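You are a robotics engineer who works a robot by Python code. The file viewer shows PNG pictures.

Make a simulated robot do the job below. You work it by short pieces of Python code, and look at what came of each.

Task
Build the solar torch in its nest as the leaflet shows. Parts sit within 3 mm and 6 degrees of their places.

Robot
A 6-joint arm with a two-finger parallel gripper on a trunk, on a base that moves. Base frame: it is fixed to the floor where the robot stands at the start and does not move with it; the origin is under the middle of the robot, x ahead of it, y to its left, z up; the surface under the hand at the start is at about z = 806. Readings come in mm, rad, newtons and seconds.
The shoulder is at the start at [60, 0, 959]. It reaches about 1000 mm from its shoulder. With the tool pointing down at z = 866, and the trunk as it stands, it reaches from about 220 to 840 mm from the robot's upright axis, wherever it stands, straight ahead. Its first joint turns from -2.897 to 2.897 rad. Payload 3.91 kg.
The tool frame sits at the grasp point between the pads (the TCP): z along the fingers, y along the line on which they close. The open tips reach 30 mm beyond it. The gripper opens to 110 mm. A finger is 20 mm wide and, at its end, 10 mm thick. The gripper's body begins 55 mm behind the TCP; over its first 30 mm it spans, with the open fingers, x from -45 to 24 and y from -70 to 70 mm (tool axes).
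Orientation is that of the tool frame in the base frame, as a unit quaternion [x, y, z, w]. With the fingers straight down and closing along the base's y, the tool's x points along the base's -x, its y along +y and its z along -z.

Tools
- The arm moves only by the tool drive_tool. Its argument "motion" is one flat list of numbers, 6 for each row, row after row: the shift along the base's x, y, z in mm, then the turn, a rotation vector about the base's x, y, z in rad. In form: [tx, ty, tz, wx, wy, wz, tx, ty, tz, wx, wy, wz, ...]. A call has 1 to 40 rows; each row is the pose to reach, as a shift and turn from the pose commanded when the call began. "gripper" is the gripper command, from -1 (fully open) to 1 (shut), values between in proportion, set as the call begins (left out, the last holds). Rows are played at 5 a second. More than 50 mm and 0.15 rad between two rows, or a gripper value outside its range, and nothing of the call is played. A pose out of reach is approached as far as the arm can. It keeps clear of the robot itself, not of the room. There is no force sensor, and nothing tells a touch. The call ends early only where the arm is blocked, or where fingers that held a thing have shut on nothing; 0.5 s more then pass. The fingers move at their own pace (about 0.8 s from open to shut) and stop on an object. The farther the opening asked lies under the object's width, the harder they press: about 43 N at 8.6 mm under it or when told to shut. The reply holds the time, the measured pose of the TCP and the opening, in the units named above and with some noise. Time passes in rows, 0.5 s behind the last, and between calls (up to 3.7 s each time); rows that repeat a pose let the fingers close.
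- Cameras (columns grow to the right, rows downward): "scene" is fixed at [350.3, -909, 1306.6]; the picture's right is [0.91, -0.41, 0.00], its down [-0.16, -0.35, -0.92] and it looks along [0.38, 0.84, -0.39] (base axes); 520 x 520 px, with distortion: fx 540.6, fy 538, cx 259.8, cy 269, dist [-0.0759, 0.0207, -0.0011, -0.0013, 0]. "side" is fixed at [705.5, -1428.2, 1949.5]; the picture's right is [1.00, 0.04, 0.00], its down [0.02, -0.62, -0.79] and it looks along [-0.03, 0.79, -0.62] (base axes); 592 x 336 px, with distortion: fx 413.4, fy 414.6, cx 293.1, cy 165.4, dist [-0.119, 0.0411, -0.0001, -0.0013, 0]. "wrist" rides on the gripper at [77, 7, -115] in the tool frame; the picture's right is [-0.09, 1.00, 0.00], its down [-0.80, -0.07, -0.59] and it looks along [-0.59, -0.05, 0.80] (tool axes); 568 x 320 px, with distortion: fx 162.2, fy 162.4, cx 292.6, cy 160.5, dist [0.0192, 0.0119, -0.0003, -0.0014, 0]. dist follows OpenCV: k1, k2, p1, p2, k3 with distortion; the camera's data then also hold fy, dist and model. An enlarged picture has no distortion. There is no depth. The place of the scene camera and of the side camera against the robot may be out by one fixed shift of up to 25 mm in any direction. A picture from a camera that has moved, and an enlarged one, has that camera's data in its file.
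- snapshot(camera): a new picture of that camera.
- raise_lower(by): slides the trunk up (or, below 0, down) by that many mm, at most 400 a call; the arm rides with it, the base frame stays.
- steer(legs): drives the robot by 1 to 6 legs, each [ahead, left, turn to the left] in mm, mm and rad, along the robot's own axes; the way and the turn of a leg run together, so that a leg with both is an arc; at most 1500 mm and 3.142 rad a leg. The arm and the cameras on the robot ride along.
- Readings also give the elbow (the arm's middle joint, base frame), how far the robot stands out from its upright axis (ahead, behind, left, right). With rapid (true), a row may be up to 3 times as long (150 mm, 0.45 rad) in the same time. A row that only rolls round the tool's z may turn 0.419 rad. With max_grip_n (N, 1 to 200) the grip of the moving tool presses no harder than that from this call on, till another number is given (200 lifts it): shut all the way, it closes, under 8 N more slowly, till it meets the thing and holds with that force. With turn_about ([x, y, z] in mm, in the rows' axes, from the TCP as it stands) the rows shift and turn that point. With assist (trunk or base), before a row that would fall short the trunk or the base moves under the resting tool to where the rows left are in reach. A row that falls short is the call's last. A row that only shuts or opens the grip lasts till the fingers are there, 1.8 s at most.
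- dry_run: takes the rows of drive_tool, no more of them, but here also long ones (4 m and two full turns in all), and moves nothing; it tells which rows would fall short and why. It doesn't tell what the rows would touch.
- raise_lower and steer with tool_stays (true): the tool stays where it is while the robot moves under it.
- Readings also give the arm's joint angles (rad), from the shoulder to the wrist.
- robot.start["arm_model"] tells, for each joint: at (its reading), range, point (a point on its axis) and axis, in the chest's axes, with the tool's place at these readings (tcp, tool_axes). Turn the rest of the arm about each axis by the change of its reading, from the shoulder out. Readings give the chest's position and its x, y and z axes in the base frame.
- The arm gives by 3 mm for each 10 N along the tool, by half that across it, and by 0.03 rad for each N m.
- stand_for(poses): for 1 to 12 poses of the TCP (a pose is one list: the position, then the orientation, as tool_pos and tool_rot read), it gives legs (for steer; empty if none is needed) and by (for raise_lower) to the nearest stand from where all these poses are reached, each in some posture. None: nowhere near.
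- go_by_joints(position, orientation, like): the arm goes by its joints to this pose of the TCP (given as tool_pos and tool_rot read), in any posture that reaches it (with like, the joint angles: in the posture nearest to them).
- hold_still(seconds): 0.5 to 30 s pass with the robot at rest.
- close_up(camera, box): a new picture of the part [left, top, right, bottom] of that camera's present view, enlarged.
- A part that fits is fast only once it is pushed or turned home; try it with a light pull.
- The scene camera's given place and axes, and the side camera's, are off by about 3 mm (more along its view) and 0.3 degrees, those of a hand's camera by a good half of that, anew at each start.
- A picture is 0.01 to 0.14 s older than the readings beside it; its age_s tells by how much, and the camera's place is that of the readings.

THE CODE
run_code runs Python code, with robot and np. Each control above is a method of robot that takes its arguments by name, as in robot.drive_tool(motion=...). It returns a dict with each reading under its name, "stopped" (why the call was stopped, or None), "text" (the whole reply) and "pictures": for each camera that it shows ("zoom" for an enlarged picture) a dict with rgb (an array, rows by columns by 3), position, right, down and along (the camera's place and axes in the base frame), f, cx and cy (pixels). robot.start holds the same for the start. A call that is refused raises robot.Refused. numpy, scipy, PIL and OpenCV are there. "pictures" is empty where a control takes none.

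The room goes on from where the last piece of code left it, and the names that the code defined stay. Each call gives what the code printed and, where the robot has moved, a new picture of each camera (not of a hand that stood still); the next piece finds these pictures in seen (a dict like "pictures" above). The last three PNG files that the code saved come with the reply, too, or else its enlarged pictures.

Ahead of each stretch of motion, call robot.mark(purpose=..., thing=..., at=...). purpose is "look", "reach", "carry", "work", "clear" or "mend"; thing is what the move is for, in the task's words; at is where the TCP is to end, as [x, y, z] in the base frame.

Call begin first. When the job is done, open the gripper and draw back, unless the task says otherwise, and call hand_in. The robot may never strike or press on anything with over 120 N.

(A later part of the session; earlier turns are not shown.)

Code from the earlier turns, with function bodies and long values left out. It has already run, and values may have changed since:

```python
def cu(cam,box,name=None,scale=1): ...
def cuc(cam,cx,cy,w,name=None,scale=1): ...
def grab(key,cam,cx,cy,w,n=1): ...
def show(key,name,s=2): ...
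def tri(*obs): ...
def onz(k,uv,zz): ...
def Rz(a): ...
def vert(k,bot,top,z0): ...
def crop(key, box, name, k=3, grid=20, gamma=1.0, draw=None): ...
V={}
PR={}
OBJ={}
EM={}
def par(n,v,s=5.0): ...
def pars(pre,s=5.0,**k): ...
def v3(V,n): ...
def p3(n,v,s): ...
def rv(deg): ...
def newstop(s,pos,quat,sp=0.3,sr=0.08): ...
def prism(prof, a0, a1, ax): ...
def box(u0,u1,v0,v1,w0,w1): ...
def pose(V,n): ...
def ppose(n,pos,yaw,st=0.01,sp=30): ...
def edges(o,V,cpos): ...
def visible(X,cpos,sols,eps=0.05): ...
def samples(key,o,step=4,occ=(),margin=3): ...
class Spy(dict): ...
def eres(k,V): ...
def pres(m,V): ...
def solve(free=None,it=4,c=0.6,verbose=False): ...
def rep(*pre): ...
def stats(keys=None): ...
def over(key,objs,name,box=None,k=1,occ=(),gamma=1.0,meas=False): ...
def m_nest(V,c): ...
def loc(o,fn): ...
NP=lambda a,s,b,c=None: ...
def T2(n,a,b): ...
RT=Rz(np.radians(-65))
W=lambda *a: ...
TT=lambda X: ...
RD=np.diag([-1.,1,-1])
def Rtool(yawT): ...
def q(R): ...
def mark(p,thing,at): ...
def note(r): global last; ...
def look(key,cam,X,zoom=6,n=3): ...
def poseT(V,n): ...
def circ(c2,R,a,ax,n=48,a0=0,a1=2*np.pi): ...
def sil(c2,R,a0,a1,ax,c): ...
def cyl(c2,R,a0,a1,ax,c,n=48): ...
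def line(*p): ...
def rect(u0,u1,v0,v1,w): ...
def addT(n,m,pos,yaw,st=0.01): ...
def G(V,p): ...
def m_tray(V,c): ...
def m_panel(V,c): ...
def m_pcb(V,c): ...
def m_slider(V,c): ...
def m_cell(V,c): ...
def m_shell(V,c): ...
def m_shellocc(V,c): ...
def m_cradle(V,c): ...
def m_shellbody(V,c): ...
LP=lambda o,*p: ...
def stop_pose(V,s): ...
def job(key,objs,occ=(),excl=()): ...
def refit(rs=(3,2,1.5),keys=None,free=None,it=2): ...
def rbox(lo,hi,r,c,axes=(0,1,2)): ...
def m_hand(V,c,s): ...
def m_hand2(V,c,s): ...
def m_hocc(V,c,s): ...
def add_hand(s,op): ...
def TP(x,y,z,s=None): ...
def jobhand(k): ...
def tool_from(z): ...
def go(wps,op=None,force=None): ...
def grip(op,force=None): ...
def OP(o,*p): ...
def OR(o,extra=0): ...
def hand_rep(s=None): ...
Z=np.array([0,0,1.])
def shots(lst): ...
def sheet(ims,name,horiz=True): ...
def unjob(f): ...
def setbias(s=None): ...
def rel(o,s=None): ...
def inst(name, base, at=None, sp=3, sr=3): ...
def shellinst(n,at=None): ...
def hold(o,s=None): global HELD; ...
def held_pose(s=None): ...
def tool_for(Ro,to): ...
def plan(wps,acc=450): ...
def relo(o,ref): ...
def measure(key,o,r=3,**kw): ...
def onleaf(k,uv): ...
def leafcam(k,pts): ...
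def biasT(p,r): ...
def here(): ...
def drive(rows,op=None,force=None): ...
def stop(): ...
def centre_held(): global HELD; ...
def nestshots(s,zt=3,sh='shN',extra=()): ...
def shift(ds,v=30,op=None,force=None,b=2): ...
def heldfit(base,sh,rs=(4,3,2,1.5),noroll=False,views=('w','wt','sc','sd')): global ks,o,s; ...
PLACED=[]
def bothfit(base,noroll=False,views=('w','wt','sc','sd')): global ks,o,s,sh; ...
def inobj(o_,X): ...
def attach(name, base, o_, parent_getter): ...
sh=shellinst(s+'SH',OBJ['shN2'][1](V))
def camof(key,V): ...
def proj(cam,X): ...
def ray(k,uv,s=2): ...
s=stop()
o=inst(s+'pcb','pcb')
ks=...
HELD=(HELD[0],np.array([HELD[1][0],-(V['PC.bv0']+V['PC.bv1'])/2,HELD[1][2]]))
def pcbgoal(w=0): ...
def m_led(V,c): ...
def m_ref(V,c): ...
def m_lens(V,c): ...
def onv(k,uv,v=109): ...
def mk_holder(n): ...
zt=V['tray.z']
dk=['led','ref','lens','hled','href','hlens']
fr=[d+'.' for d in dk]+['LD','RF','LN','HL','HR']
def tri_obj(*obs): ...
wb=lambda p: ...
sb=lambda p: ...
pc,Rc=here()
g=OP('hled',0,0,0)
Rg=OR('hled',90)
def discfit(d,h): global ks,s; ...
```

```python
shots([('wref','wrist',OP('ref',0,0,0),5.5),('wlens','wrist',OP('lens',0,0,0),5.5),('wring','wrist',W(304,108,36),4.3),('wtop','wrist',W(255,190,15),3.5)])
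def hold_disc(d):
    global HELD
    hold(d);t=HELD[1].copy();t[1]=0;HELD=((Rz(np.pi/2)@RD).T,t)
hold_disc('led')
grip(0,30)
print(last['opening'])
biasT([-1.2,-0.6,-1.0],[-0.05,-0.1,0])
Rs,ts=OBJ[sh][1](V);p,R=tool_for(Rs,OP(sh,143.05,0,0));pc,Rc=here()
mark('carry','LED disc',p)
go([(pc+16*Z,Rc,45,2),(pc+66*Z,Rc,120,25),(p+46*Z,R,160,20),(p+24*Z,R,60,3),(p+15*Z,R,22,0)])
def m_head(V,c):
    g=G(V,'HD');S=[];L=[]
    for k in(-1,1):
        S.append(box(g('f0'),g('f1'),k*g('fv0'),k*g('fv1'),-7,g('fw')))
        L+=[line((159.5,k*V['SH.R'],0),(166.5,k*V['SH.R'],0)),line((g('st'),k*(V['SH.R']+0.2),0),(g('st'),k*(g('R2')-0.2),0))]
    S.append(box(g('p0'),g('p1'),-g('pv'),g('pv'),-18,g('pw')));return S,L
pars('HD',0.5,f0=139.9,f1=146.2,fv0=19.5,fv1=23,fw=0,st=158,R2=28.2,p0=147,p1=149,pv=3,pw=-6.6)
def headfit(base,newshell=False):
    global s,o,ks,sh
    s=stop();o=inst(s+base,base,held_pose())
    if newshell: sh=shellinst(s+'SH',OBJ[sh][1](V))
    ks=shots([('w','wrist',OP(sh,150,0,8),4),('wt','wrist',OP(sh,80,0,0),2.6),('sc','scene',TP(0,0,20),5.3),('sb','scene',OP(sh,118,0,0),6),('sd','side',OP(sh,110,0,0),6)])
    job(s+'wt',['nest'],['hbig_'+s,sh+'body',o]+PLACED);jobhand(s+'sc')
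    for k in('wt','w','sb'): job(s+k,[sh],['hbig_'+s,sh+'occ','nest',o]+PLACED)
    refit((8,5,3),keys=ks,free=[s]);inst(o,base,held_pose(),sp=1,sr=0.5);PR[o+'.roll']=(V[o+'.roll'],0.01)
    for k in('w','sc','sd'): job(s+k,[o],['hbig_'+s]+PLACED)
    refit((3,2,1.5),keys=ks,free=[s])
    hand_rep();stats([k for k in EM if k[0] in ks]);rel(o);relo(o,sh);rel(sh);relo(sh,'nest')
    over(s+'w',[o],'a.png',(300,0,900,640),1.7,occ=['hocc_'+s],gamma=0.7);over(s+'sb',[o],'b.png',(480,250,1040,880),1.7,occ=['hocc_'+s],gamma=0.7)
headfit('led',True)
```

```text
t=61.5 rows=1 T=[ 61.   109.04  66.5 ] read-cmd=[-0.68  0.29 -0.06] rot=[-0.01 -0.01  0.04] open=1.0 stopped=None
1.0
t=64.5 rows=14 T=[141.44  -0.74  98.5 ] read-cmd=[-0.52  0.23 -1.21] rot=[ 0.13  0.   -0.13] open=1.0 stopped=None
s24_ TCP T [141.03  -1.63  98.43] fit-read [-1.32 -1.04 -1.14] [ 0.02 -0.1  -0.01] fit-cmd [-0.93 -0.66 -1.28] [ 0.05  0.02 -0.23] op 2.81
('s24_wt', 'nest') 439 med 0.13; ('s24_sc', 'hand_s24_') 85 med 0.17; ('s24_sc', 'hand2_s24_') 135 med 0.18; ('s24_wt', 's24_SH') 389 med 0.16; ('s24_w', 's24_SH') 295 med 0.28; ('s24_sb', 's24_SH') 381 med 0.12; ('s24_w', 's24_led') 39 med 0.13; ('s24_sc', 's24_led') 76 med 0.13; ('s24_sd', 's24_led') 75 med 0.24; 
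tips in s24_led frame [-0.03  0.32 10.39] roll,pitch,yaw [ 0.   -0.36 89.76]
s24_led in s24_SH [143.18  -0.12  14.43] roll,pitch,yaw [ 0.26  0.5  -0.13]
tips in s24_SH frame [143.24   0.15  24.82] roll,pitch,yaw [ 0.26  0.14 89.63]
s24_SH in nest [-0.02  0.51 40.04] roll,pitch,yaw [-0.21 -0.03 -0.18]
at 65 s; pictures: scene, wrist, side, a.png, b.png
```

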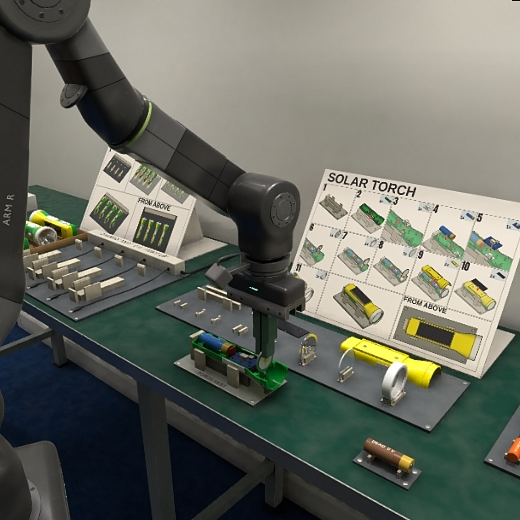

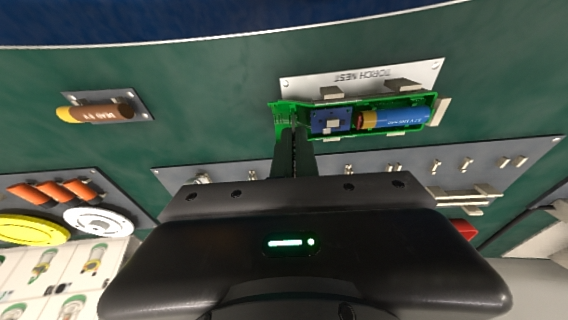

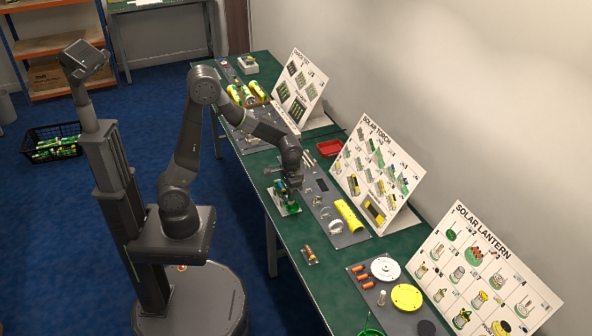

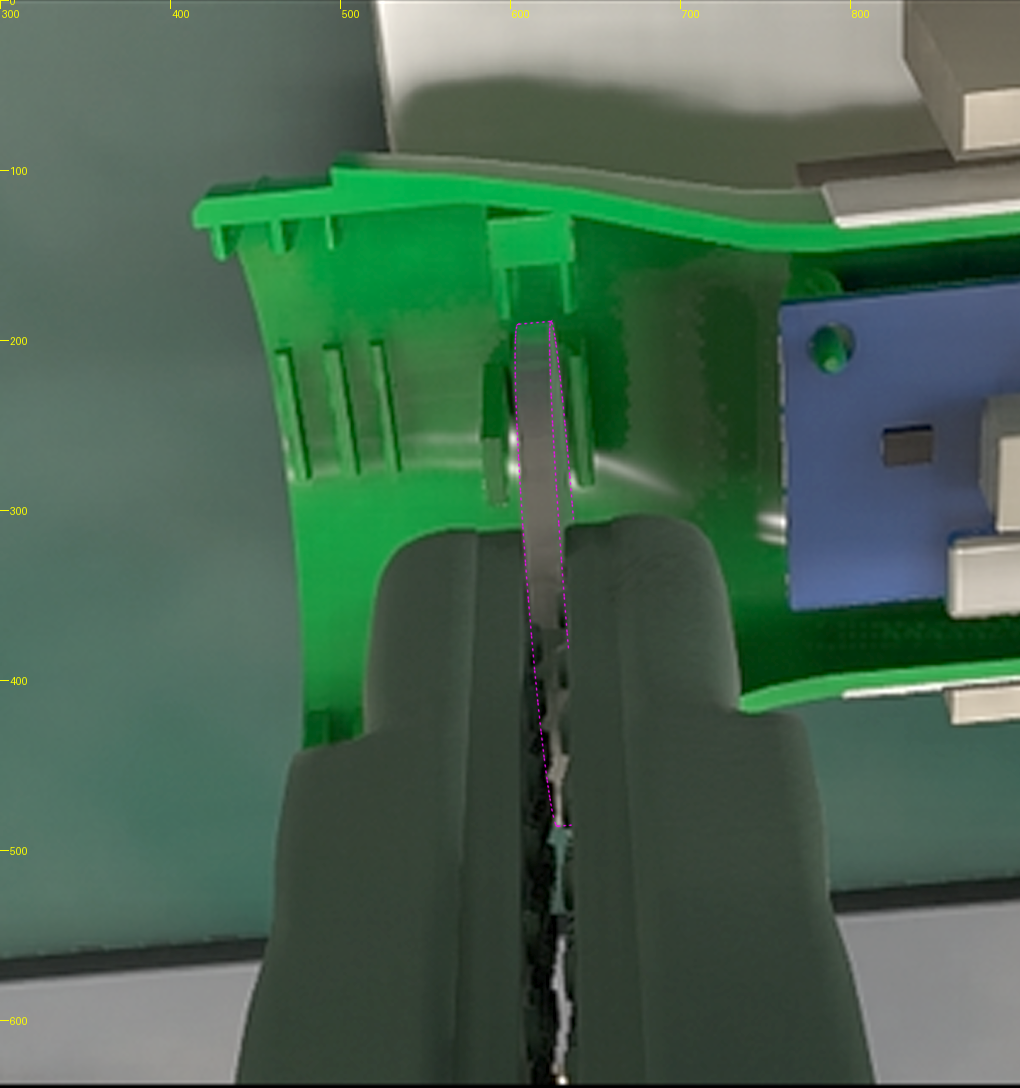

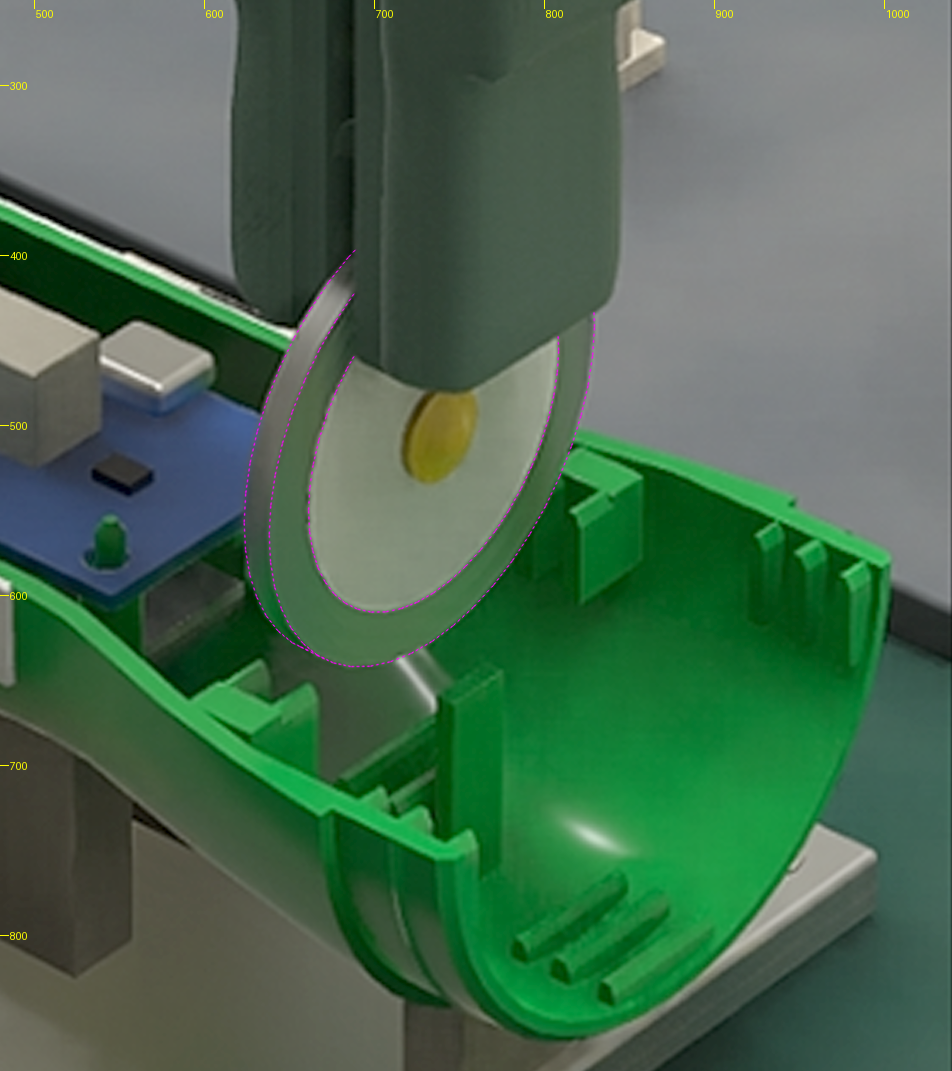

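```python
def onobj(k,uv,ob,val=0,ax=2):
    o_,d=ray(k,uv);R,t=OBJ[ob][1](V);o_=R.T@(o_-t);d=R.T@d;return o_+d*(val-o_[ax])/d[ax]
for p_ in[(503,310),(568,305),(331,243),(278,248),(220,255),(325,235),(339,235),(270,238),(290,238),(212,240),(228,240)]: print(onobj(s+'w',(300+p_[0]/1.7,p_[1]/1.7),sh))
hold(o)
d=OP(sh,143.0,0,0)-OP(o,0,0,0)+RT@[0.2,0,0]
mark('carry','LED disc',TP(0,0,0)+d)
shift([d+12*Z,d-2.5*Z],[15,15])
headfit('led',True)
```

```text
[145.65 -16.17   0.  ]
[140.59 -16.08   0.  ]
[158.18 -22.6    0.  ]
[162.27 -22.61   0.  ]
[166.78 -22.5    0.  ]
[158.55 -23.25   0.  ]
[157.49 -23.15   0.  ]
[162.75 -23.42  -0.  ]
[161.24 -23.27   0.  ]
[167.18 -23.69   0.  ]
[165.97 -23.57   0.  ]
t=66.0 rows=7 T=[143.03  -1.6   84.2 ] read-cmd=[ 1.04 -0.69  1.42] rot=[ 0.02  0.03 -0.13] open=1.0 stopped=None
s25_ TCP T [140.79  -1.62  83.4 ] fit-read [-1.69 -0.69 -0.63] [-0.02  0.05 -0.04] fit-cmd [-1.2  -0.72  0.62] [ 0.05  0.14 -0.14] op 2.26
('s25_wt', 'nest') 440 med 0.11; ('s25_sc', 'hand_s25_') 49 med 0.18; ('s25_sc', 'hand2_s25_') 114 med 0.39; ('s25_wt', 's25_SH') 420 med 0.19; ('s25_w', 's25_SH') 253 med 0.31; ('s25_sb', 's25_SH') 364 med 0.12; ('s25_w', 's25_led') 30 med 0.25; ('s25_sc', 's25_led') 62 med 0.45; ('s25_sd', 's25_led') 63 med 0.14; 
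tips in s25_led frame [-0.04  0.42  9.89] roll,pitch,yaw [ 0.11 -0.44 90.03]
s25_led in s25_SH [142.84  -0.41   0.18] roll,pitch,yaw [ 0.13  0.5  -0.42]
tips in s25_SH frame [142.88  -0.01  10.07] roll,pitch,yaw [ 0.24  0.06 89.61]
s25_SH in nest [-0.01  0.45 40.26] roll,pitch,yaw [-0.18  0.17 -0.06]
at 66 s; pictures: scene, wrist, side, a.png, b.png
```

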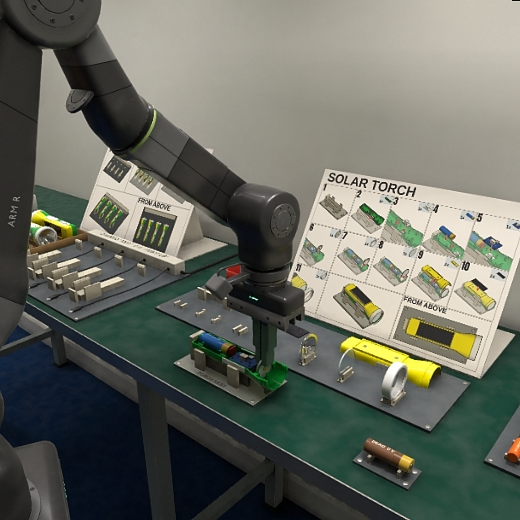

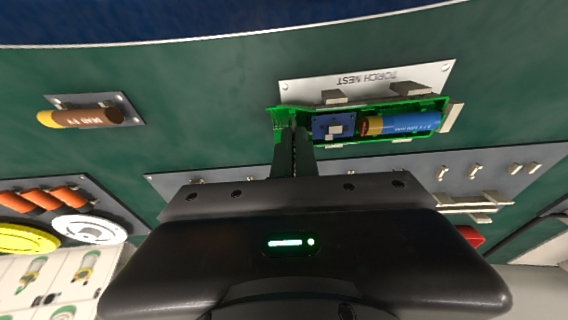

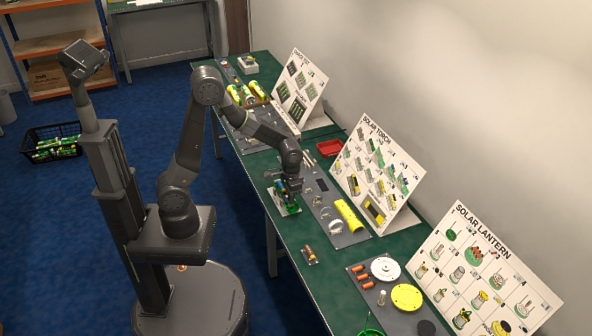

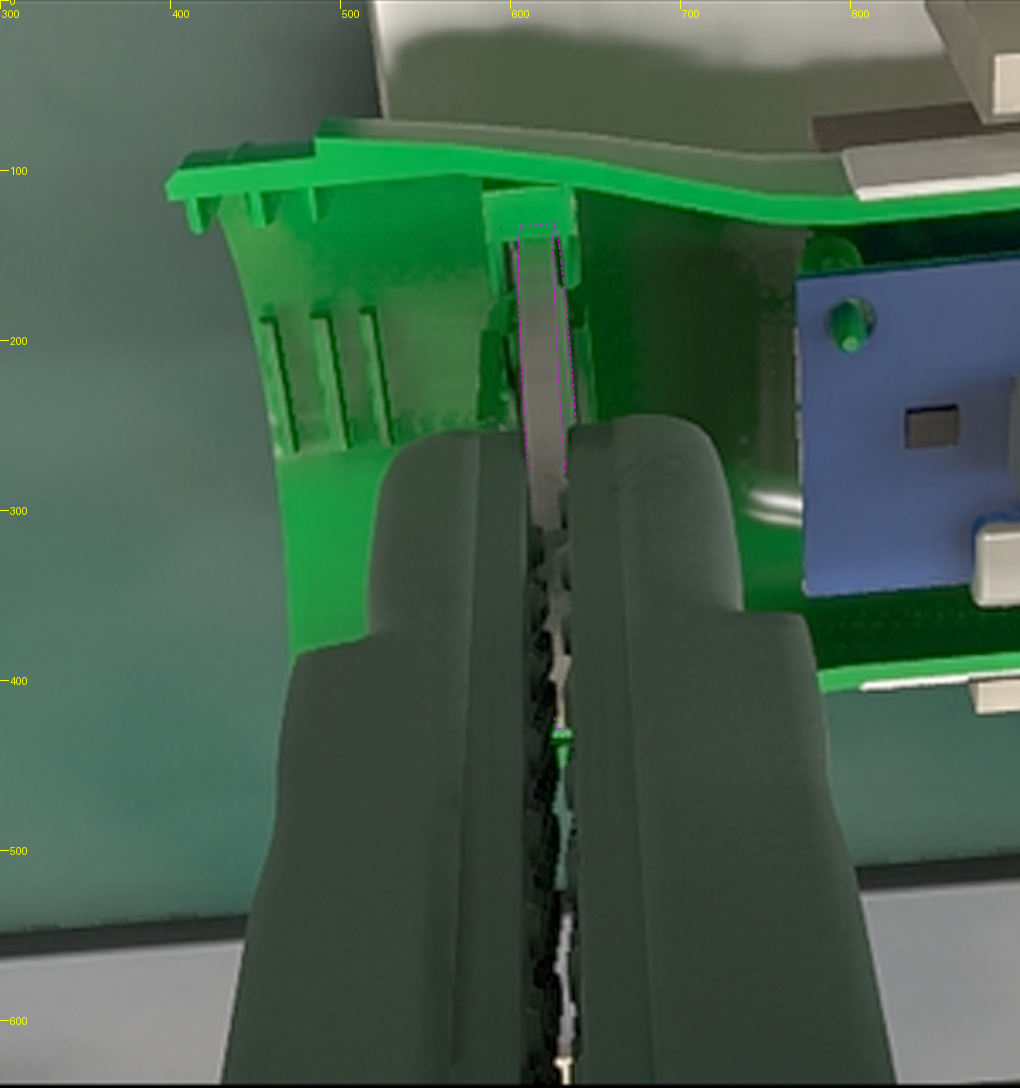

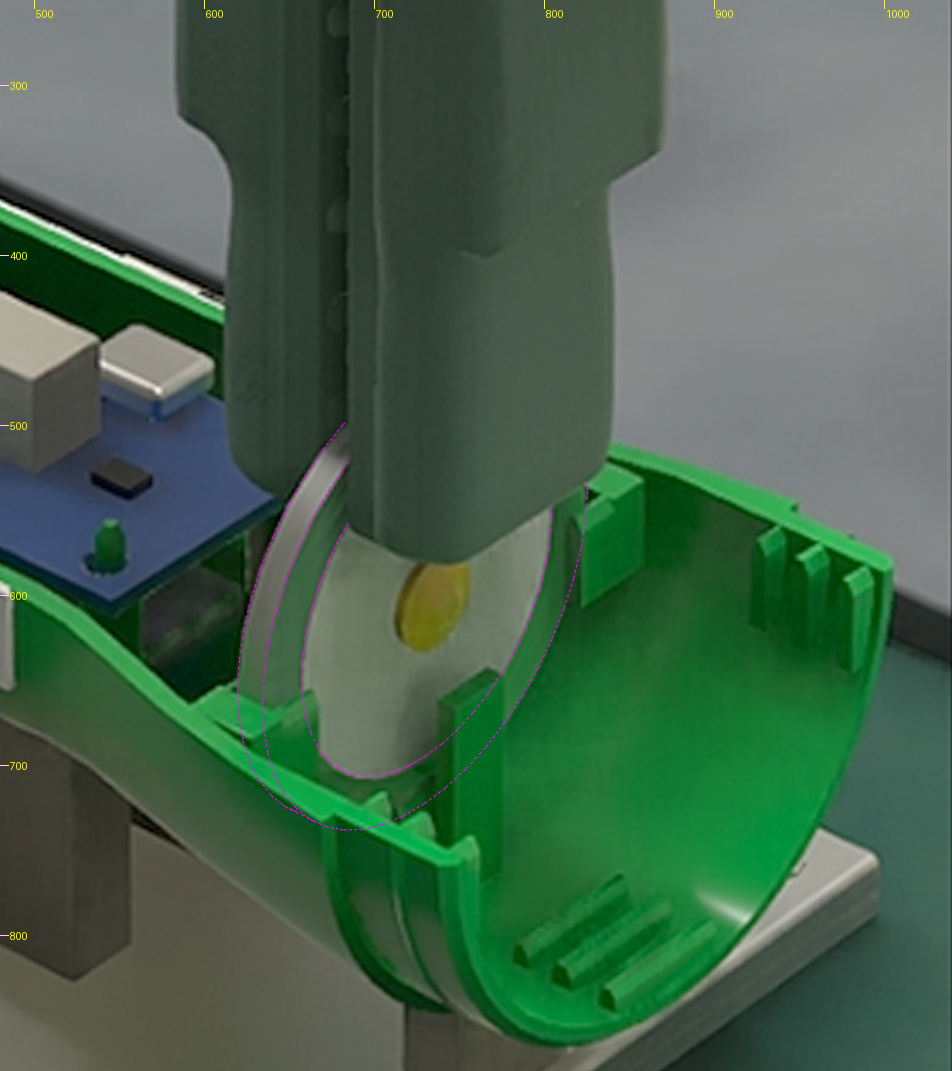

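```python
hold(o);attach('ledP','led',o,None);PLACED.remove('ledP')
mark('work','LED disc',TP(0,0,0)+1.5*Z)
shift(3.7*Z,12)
headfit('led',True)
```

```text
t=66.7 rows=2 T=[143.35  -0.2   85.1 ] read-cmd=[ 1.36  0.7  -1.38] rot=[ 0.16  0.11 -0.13] open=1.0 stopped=None
s26_ TCP T [141.45  -0.82  84.2 ] fit-read [-1.21 -1.59 -0.37] [0.1  0.2  0.05] fit-cmd [-0.54  0.08 -2.28] [ 0.12  0.34 -0.12] op 1.88
('s26_wt', 'nest') 441 med 0.12; ('s26_sc', 'hand_s26_') 50 med 0.22; ('s26_sc', 'hand2_s26_') 118 med 0.28; ('s26_wt', 's26_SH') 425 med 0.18; ('s26_w', 's26_SH') 241 med 0.33; ('s26_sb', 's26_SH') 369 med 0.16; ('s26_w', 's26_led') 33 med 0.19; ('s26_sc', 's26_led') 59 med 0.17; ('s26_sd', 's26_led') 63 med 0.21; 
tips in s26_led frame [-0.01  0.57  9.86] roll,pitch,yaw [ 0.34 -0.41 90.  ]
s26_led in s26_SH [143.17   0.41   0.71] roll,pitch,yaw [ 0.05  0.88 -0.28]
tips in s26_SH frame [143.32   0.97  10.58] roll,pitch,yaw [ 0.39  0.47 89.71]
s26_SH in nest [ 0.13  0.49 40.05] roll,pitch,yaw [-0.26 -0.03 -0.14]
at 67 s; pictures: scene, wrist, side, a.png, b.png
```

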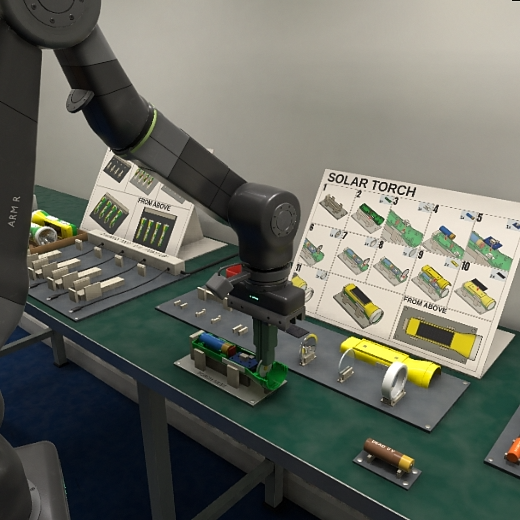

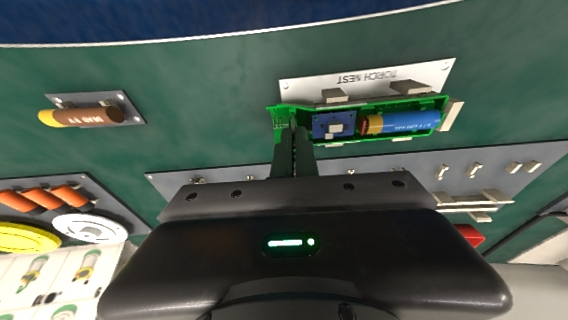

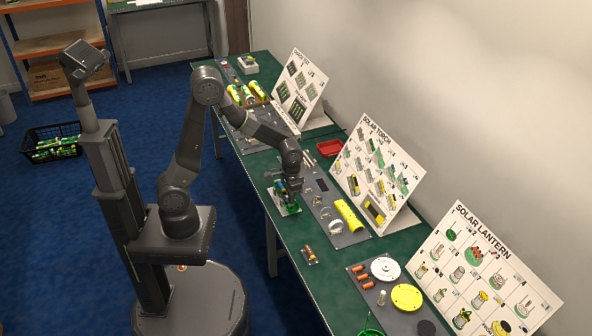

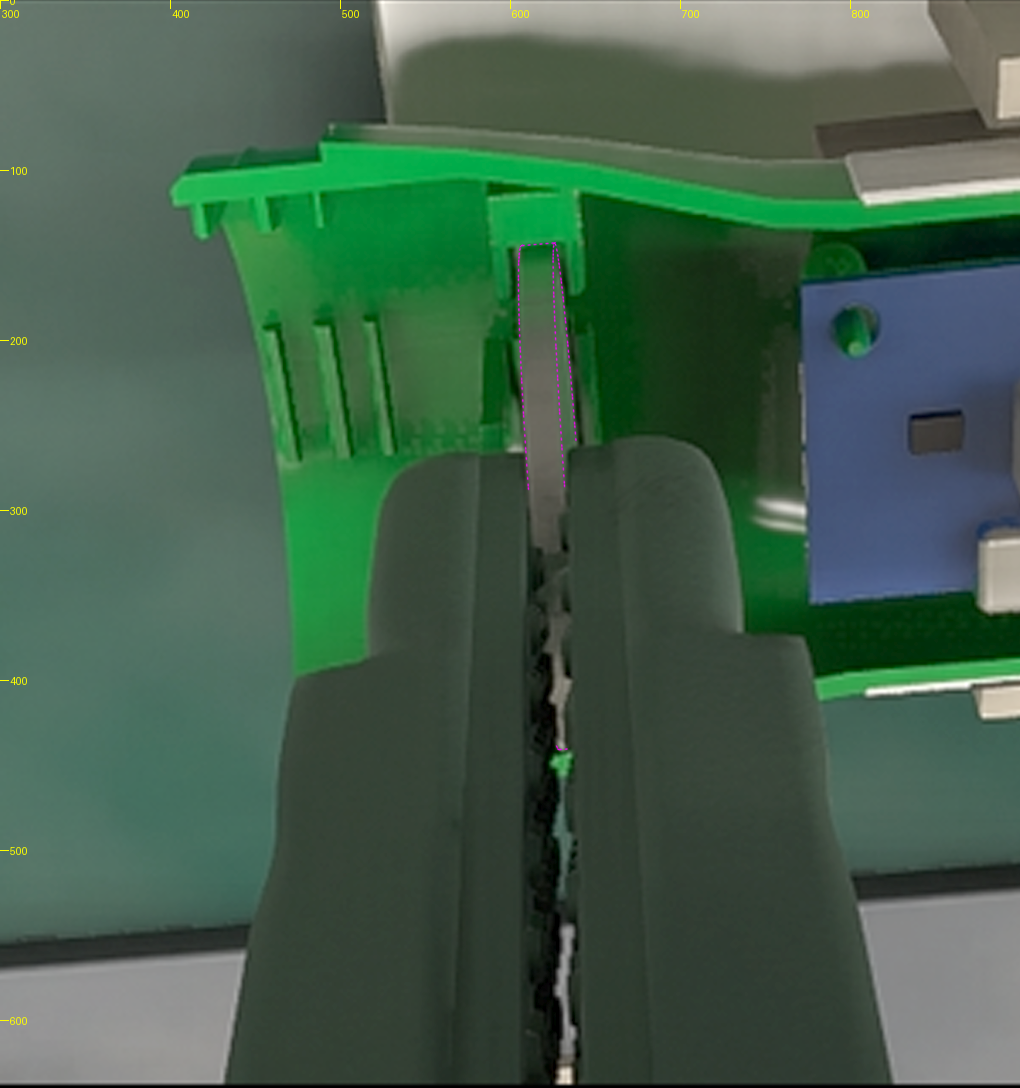

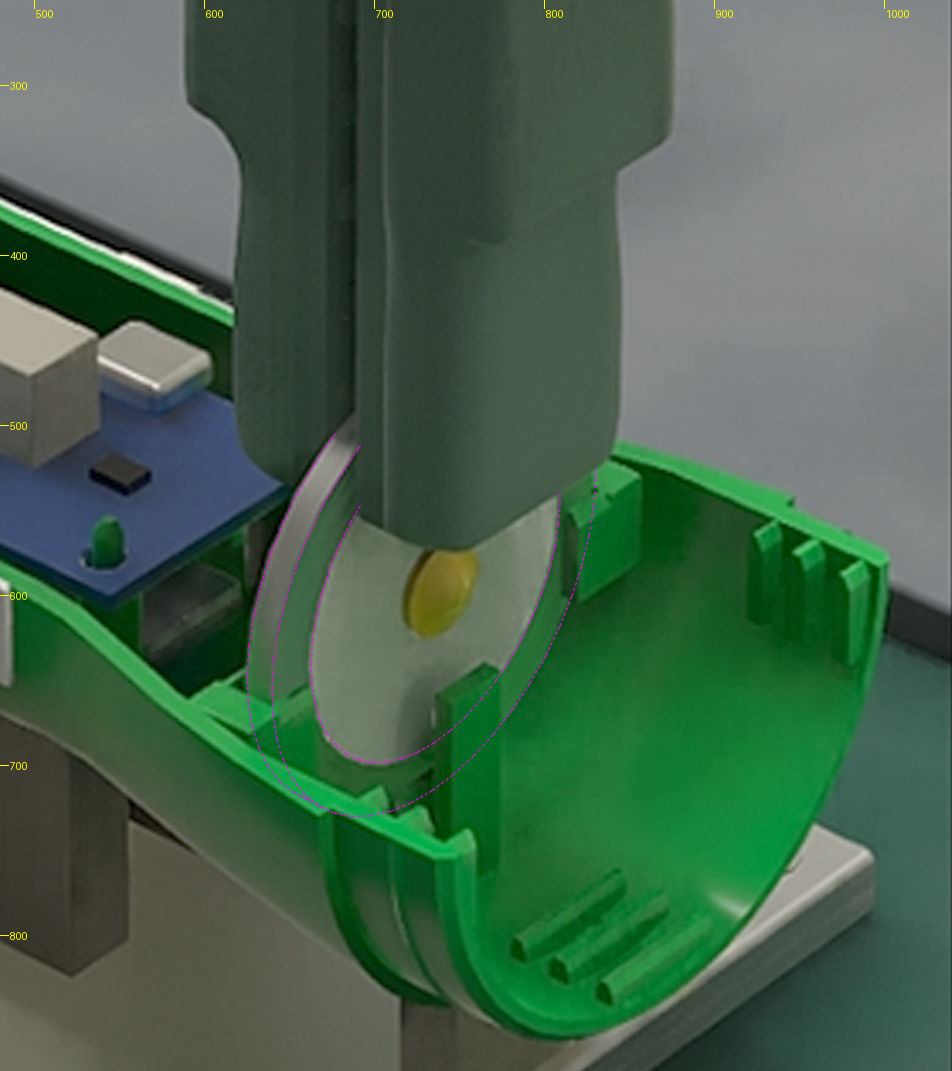

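```python
for p_ in[(349,265),(870,372),(400,358),(480,410),(800,440),(830,285)]:
    X=onobj('s9_wref',p_,'ref',-0.9,0);print(X,np.hypot(X[1],X[2]))
job('s23_wref',['ref','href'],['ref','href']);job('s23_wlens',['lens','hlens'],['hlens'])
refit((3,2,1.5,1.5),keys=['ref','href','lens','hlens'],free=fr);rep('ref.','lens.','href.','hlens.','RF','LN')
over('s23_wref',['ref'],'a.png');over('s23_wlens',['lens','hlens'],'b.png');show('s23_wring','c.png')
```

```text
[ -0.9  -19.39  -8.59] 21.21165973838957
[-0.9  17.1  12.52] 21.199129804550033
[ -0.9  -20.59   5.95] 21.43602847540041
[ -0.9  -16.97  13.83] 21.891758516780257
[-0.9   6.57 20.54] 21.562337914726747
[-0.9  20.99  0.01] 20.987166120164318
ref. x=144.85(0.01) y=107.83(0.01) z=30.81(0.01) yaw=-0.13(0.02) roll=-0.00(0.01) pitch=0.02(0.03)
lens. x=219.84(0.01) y=108.69(0.01) z=30.73(0.01) yaw=0.29(0.04) roll=-0.00(0.01) pitch=0.01(0.04)
href. x=144.87(0.02) y=107.73(0.02) z=3.55(0.04) yaw=-0.09(0.06) roll=0.00(0.01) pitch=-0.00(0.01)
hlens. x=219.93(0.01) y=107.84(0.01) z=3.41(0.05) yaw=-0.15(0.06) roll=0.00(0.01) pitch=0.00(0.01)
RF .r=24.24(0.01) .t=0.84(0.01) .nr=5.99(0.01) .n0=-13.11(0.01) .n1=-11.06(0.02)
LN .r=23.96(0.01) .t=1.10(0.01)
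at 67 s; pictures: a.png, b.png, c.png
```

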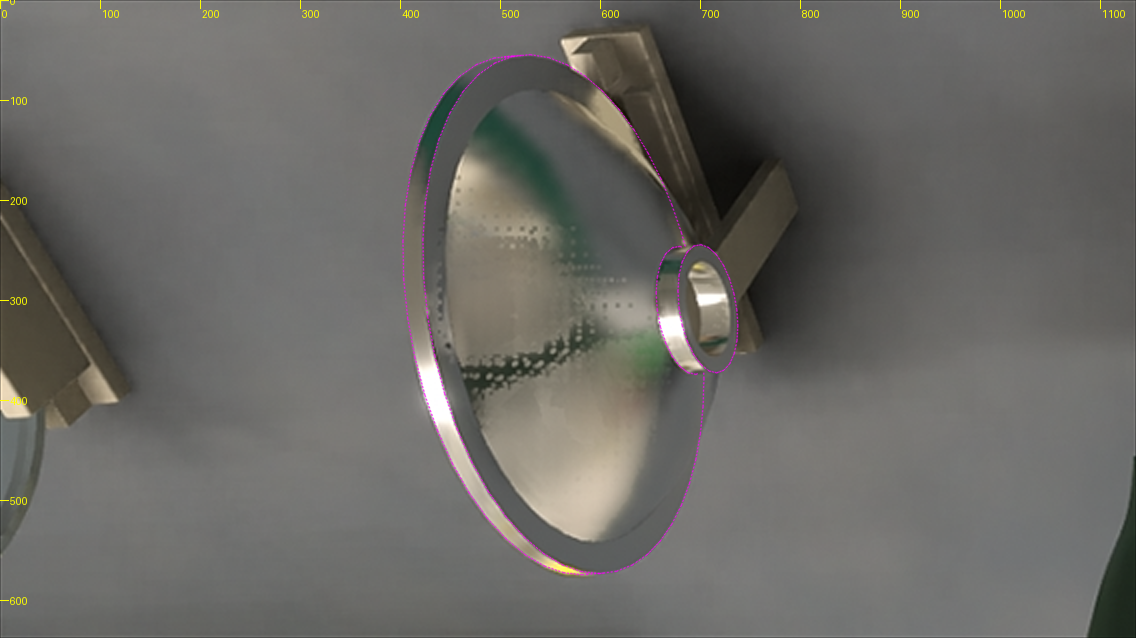

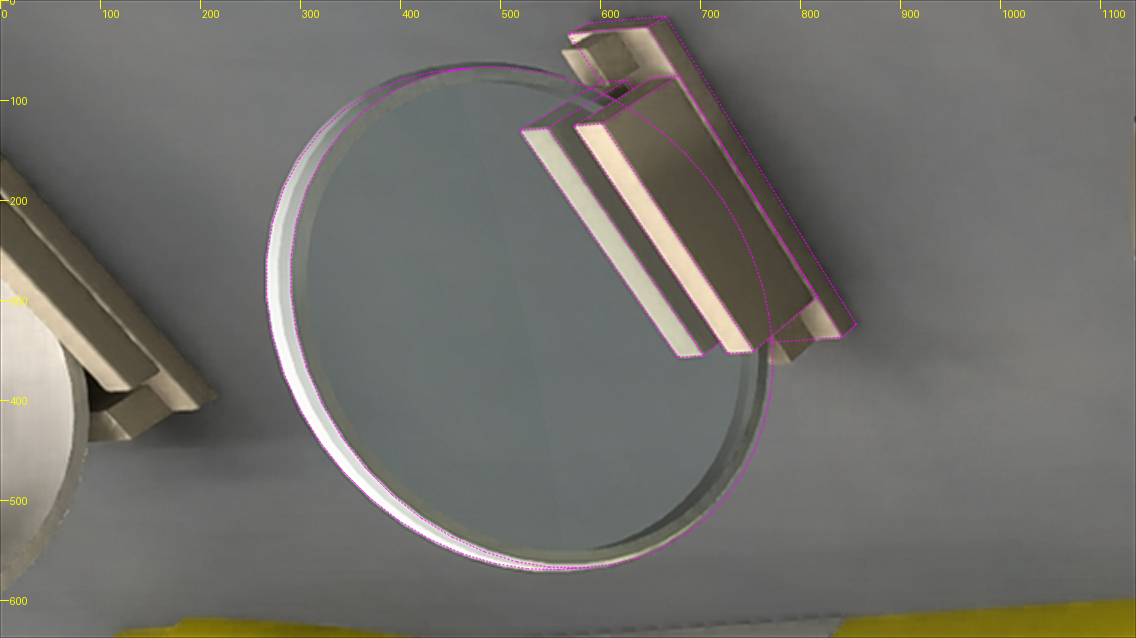

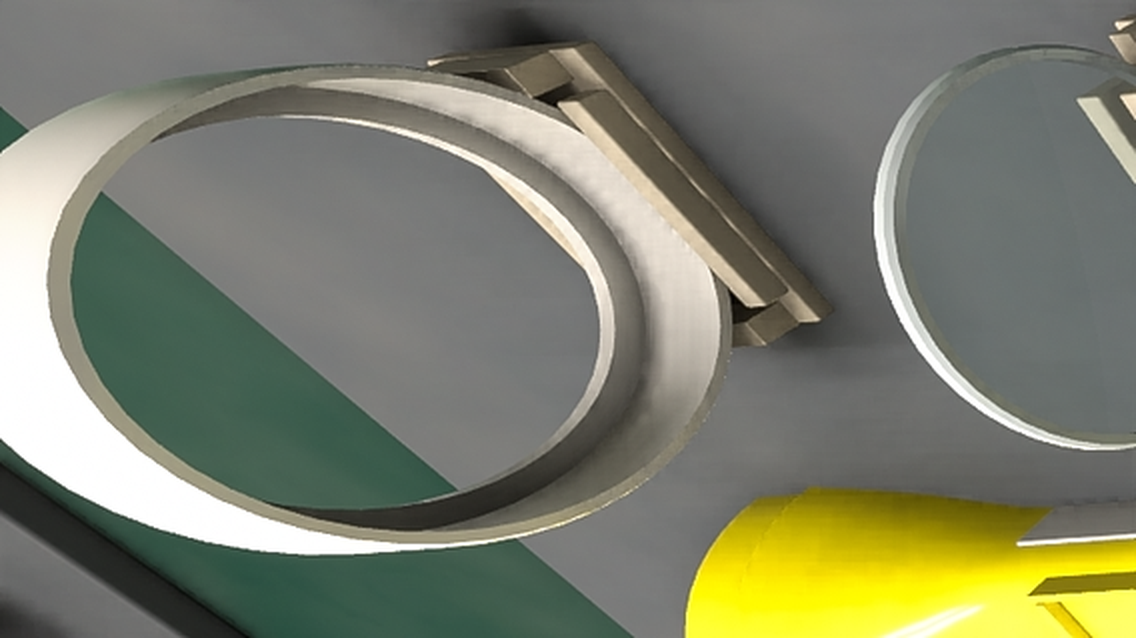

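```python
mark('clear','LED disc',here()[0])
grip(62)
biasT([-1.2,-0.6,-1.1],[-0.1,-0.1,0.0]);pc,Rc=here()
g=OP('ref',0,0,28.4);Rg=OR('href')
mark('reach','reflector',g)
go([(pc+14*Z,Rc,70,3),(pc+42*Z,Rz(-0.12)@Rc,160,22),(g+66*Z,Rz(0.1)@Rg,235,25),(g+32*Z,Rg,110,5),(g+8*Z,Rg,60,2),(g,Rg,22,0)])
def discfit(d,h):
    global s,ks
    s=stop()
    ks=shots([('w','wrist',OP(d,0,0,0),3.8),('sc','scene',TP(0,0,5),5.2),('wn','wrist',OP('nest',140,40,10),2.8),('wp','wrist',OP('panel',25,0,0),4)])
    job(s+'w',[d,h],['hbig_'+s,d,h] if d!='lens' else ['hbig_'+s,h]);job(s+'wn',['nest','tray'],['hbig_'+s,sh+'body','headP']+PLACED);job(s+'wp',['panel'],['hbig_'+s,d]);jobhand(s+'sc')
    refit((8,5,3,2,1.5),keys=ks,free=[s]);hand_rep();stats([k for k in EM if k[0] in ks]);rel(d);rel(h)
    over(s+'w',[d,h,'hand_'+s],'a.png',occ=['hocc_'+s,d,h]);over(s+'sc',[d,'hand_'+s,'hand2_'+s],'b.png',occ=['hocc_'+s]);over(s+'wn',['nest','tray'],'c.png',occ=['hbig_'+s,sh+'body','headP'])
OBJ['headP']=(lambda V,c:([np.concatenate([circ((0,0),28.5,168.5,0,12,np.pi,2*np.pi),circ((0,0),28.8,152,0,12,np.pi,2*np.pi),box(118,124,-21,21,-17,0)])],[]),lambda V:OBJ['shN'][1](V))
discfit('ref','href')
```

```text
t=67.9 rows=1 T=[143.62  -0.55  85.  ] read-cmd=[ 1.63  0.35 -1.48] rot=[-0.01 -0.08 -0.13] open=61.7 stopped=None
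t=72.3 rows=21 T=[146.73 106.68  59.8 ] read-cmd=[ 0.67 -1.75 -0.51] rot=[-0.2  -0.16 -0.1 ] open=61.7 stopped=None
s27_ TCP T [145.41 107.45  59.76] fit-read [0.21 0.02 0.21] [-0.03 -0.14 -0.14] fit-cmd [-0.66 -0.98 -0.55] [-0.28 -0.22 -0.12] op 63.43
('s27_w', 'ref') 143 med 0.12; ('s27_w', 'href') 82 med 0.24; ('s27_wn', 'nest') 282 med 0.36; ('s27_wp', 'panel') 254 med 0.16; ('s27_sc', 'hand_s27_') 123 med 0.20; ('s27_sc', 'hand2_s27_') 85 med 0.33; 
tips in ref frame [ 0.62 -0.47 -1.05] roll,pitch,yaw [-0.18 -0.15 -0.08]
tips in href frame [ 0.61 -0.37 26.21] roll,pitch,yaw [-0.18 -0.12 -0.13]
at 72 s; pictures: scene, wrist, side, a.png, b.png, c.png
```

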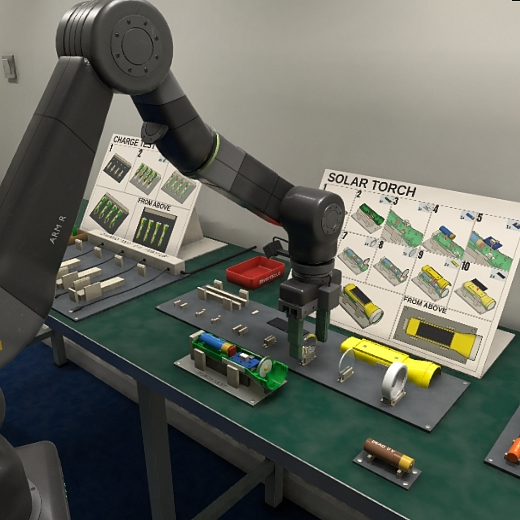

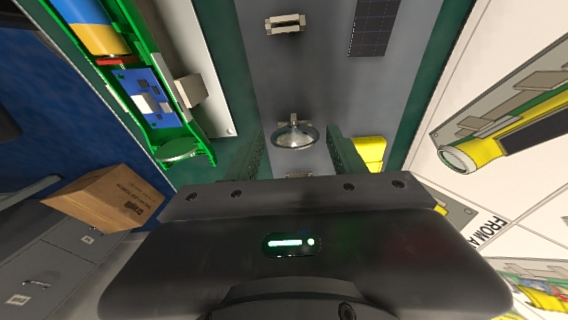

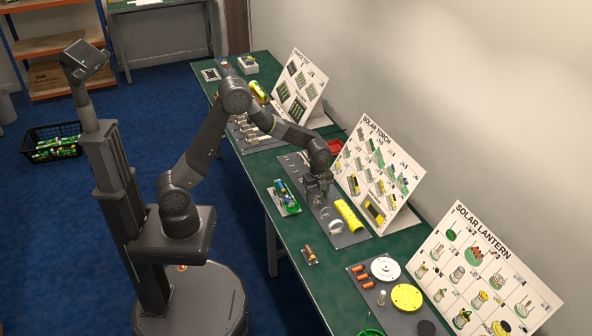

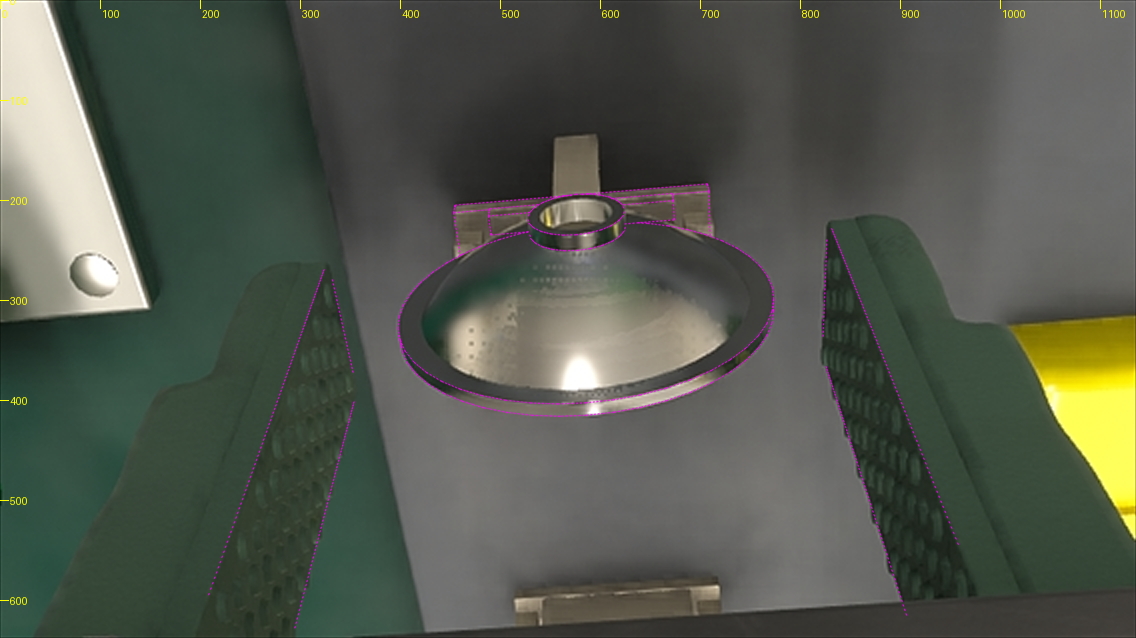

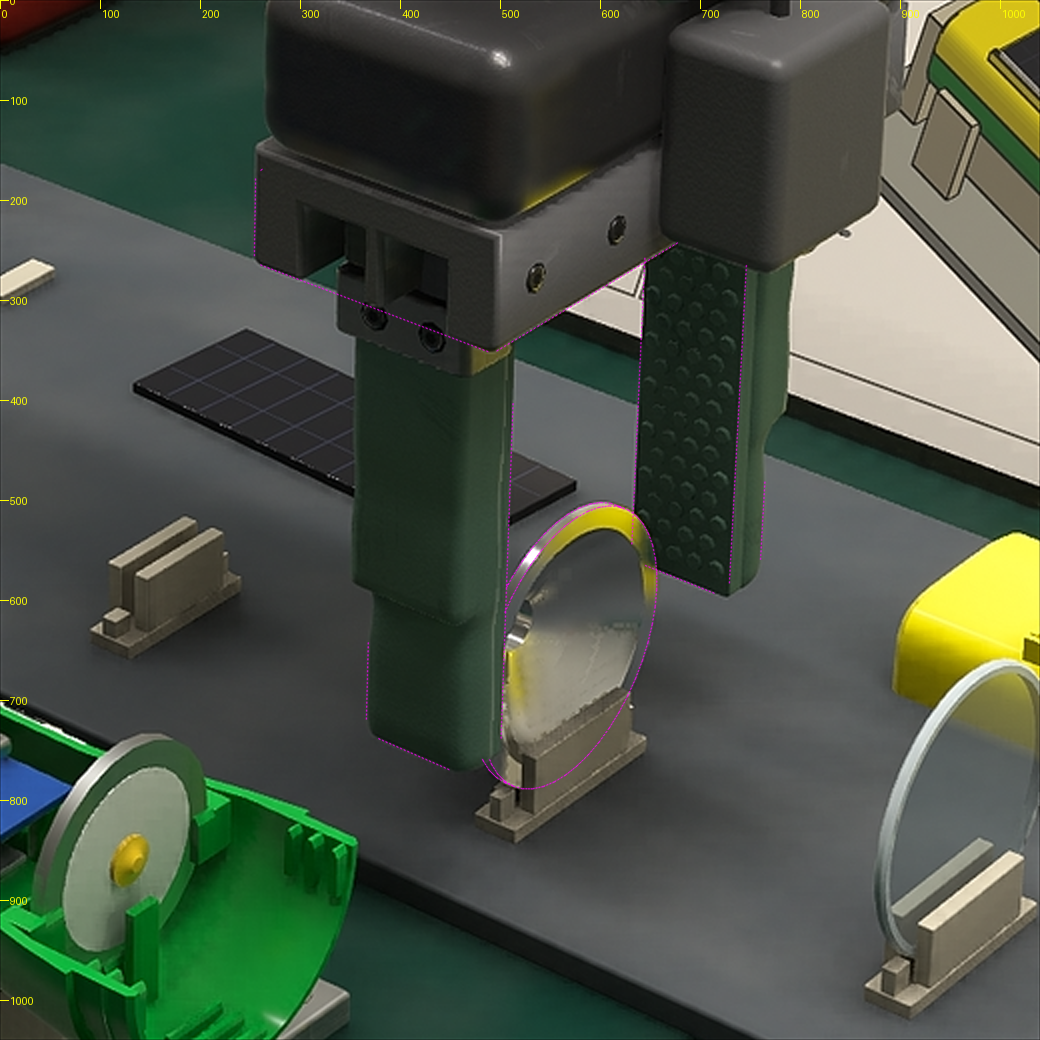

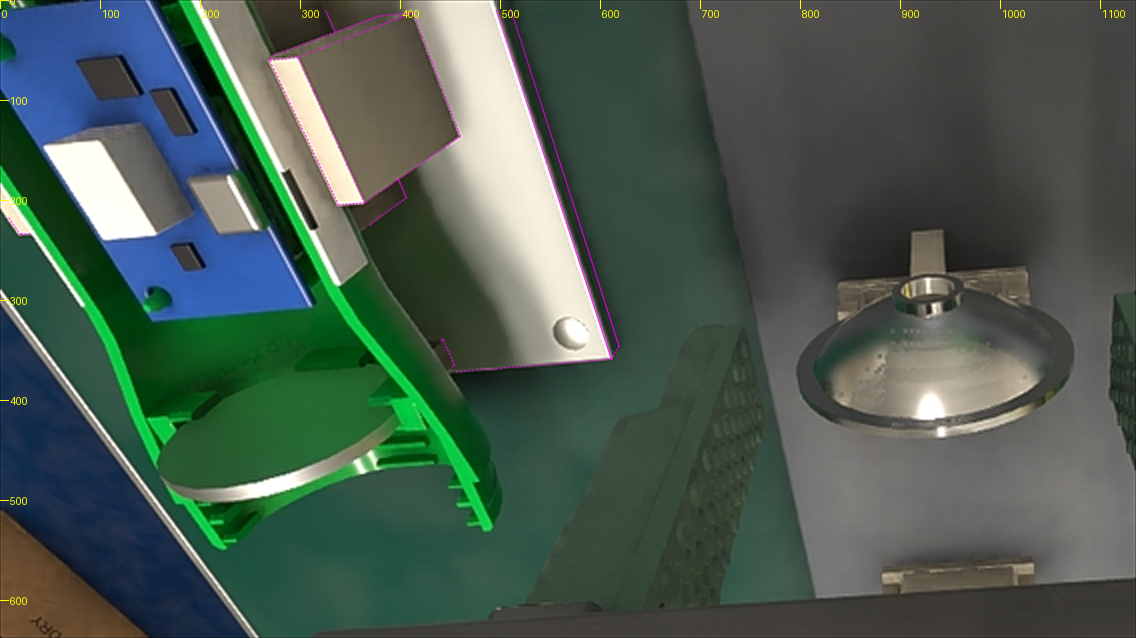

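```python
PLACED.append('ledP')
hold('ref');centre_held()
grip(0,7.5)
assert 45<last['opening']<50
biasT([-1.0,-0.7,-1.0],[-0.15,-0.1,0])
Rs,ts=OBJ[sh][1](V);p,R=tool_for(Rs,OP(sh,160.05,0,0));pc,Rc=here()
mark('carry','reflector',p)
go([(pc+14*Z,Rc,30,2),(pc+72*Z,Rc,110,25),(p+58*Z,R,140,22),(p+26*Z,R,60,3),(p+14*Z,R,22,0)])
def rimfit(base,sr=3):
    global s,o,ks,sh
    s=stop();o=inst(s+base,base,held_pose());sh=shellinst(s+'SH',OBJ[sh][1](V),)
    ks=shots([('w','wrist',OP(o,0,0,0),4.2),('wt','wrist',OP(sh,95,0,0),2.6),('sc','scene',TP(0,0,8),5.3),('sb','scene',OP(sh,125,0,0),6),('sa','scene',OP(sh,55,0,0),6),('sd','side',OP(sh,110,0,0),6)])
    job(s+'wt',['nest'],['hbig_'+s,sh+'body','headP',o]+PLACED);jobhand(s+'sc')
    for k in('wt','sa','sb'): job(s+k,[sh],['hbig_'+s,sh+'occ','nest',o]+PLACED)
    refit((8,5,3),keys=ks,free=[s]);inst(o,base,held_pose(),sp=3,sr=sr);PR[o+'.roll']=(V[o+'.roll'],0.01)
    for k in('w','sc','sb','sd'): job(s+k,[o],['hbig_'+s,'headP']+PLACED)
    refit((4,3,2,1.5),keys=ks,free=[s])
    hand_rep();stats([k for k in EM if k[0] in ks]);rel(o);relo(o,sh);rel(sh);relo(sh,'nest');hold(o)
    over(s+'w',[o],'a.png',(250,50,900,600),1.7,occ=['hocc_'+s],gamma=0.7);over(s+'sb',[o],'b.png',(480,250,1040,880),1.7,occ=['hocc_'+s,'headP'],gamma=0.7);crop(s+'sd',(500,250,860,600),'c.png',2.7,gamma=0.7)
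rimfit('ref')
```

```text
t=73.6 rows=1 T=[146.72 107.13  59.6 ] read-cmd=[ 0.66 -1.3  -0.71] rot=[-0.22  0.09 -0.16] open=47.9 stopped=None
t=77.1 rows=16 T=[160.03  -0.15  86.8 ] read-cmd=[ 0.55  0.78 -0.79] rot=[-0.26 -0.12  0.05] open=47.9 stopped=None
s28_ TCP T [158.5   -1.07  86.81] fit-read [-0.26  0.72  0.29] [ 0.12 -0.18 -0.09] fit-cmd [-0.98 -0.14 -0.78] [-0.12 -0.24  0.03] op 49.33
('s28_wt', 'nest') 313 med 0.13; ('s28_sc', 'hand_s28_') 137 med 0.38; ('s28_sc', 'hand2_s28_') 94 med 0.32; ('s28_wt', 's28_SH') 267 med 0.27; ('s28_sa', 's28_SH') 359 med 0.13; ('s28_sb', 's28_SH') 331 med 0.14; ('s28_w', 's28_ref') 112 med 0.40; ('s28_sc', 's28_ref') 35 med 0.34; ('s28_sb', 's28_ref') 39 med 0.38; ('s28_sd', 's28_ref') 33 med 0.22; 
tips in s28_ref frame [ 0.45 -0.21 -0.59] roll,pitch,yaw [-0.16 -0.21 -1.03]
s28_ref in s28_SH [160.49   0.6   13.87] roll,pitch,yaw [-0.11 -0.07  0.96]
tips in s28_SH frame [160.94   0.39  13.28] roll,pitch,yaw [-0.27 -0.28 -0.06]
s28_SH in nest [-0.04  0.59 39.94] roll,pitch,yaw [-0.13 -0.03 -0.13]
at 77 s; pictures: scene, wrist, side, a.png, b.png, c.png
```

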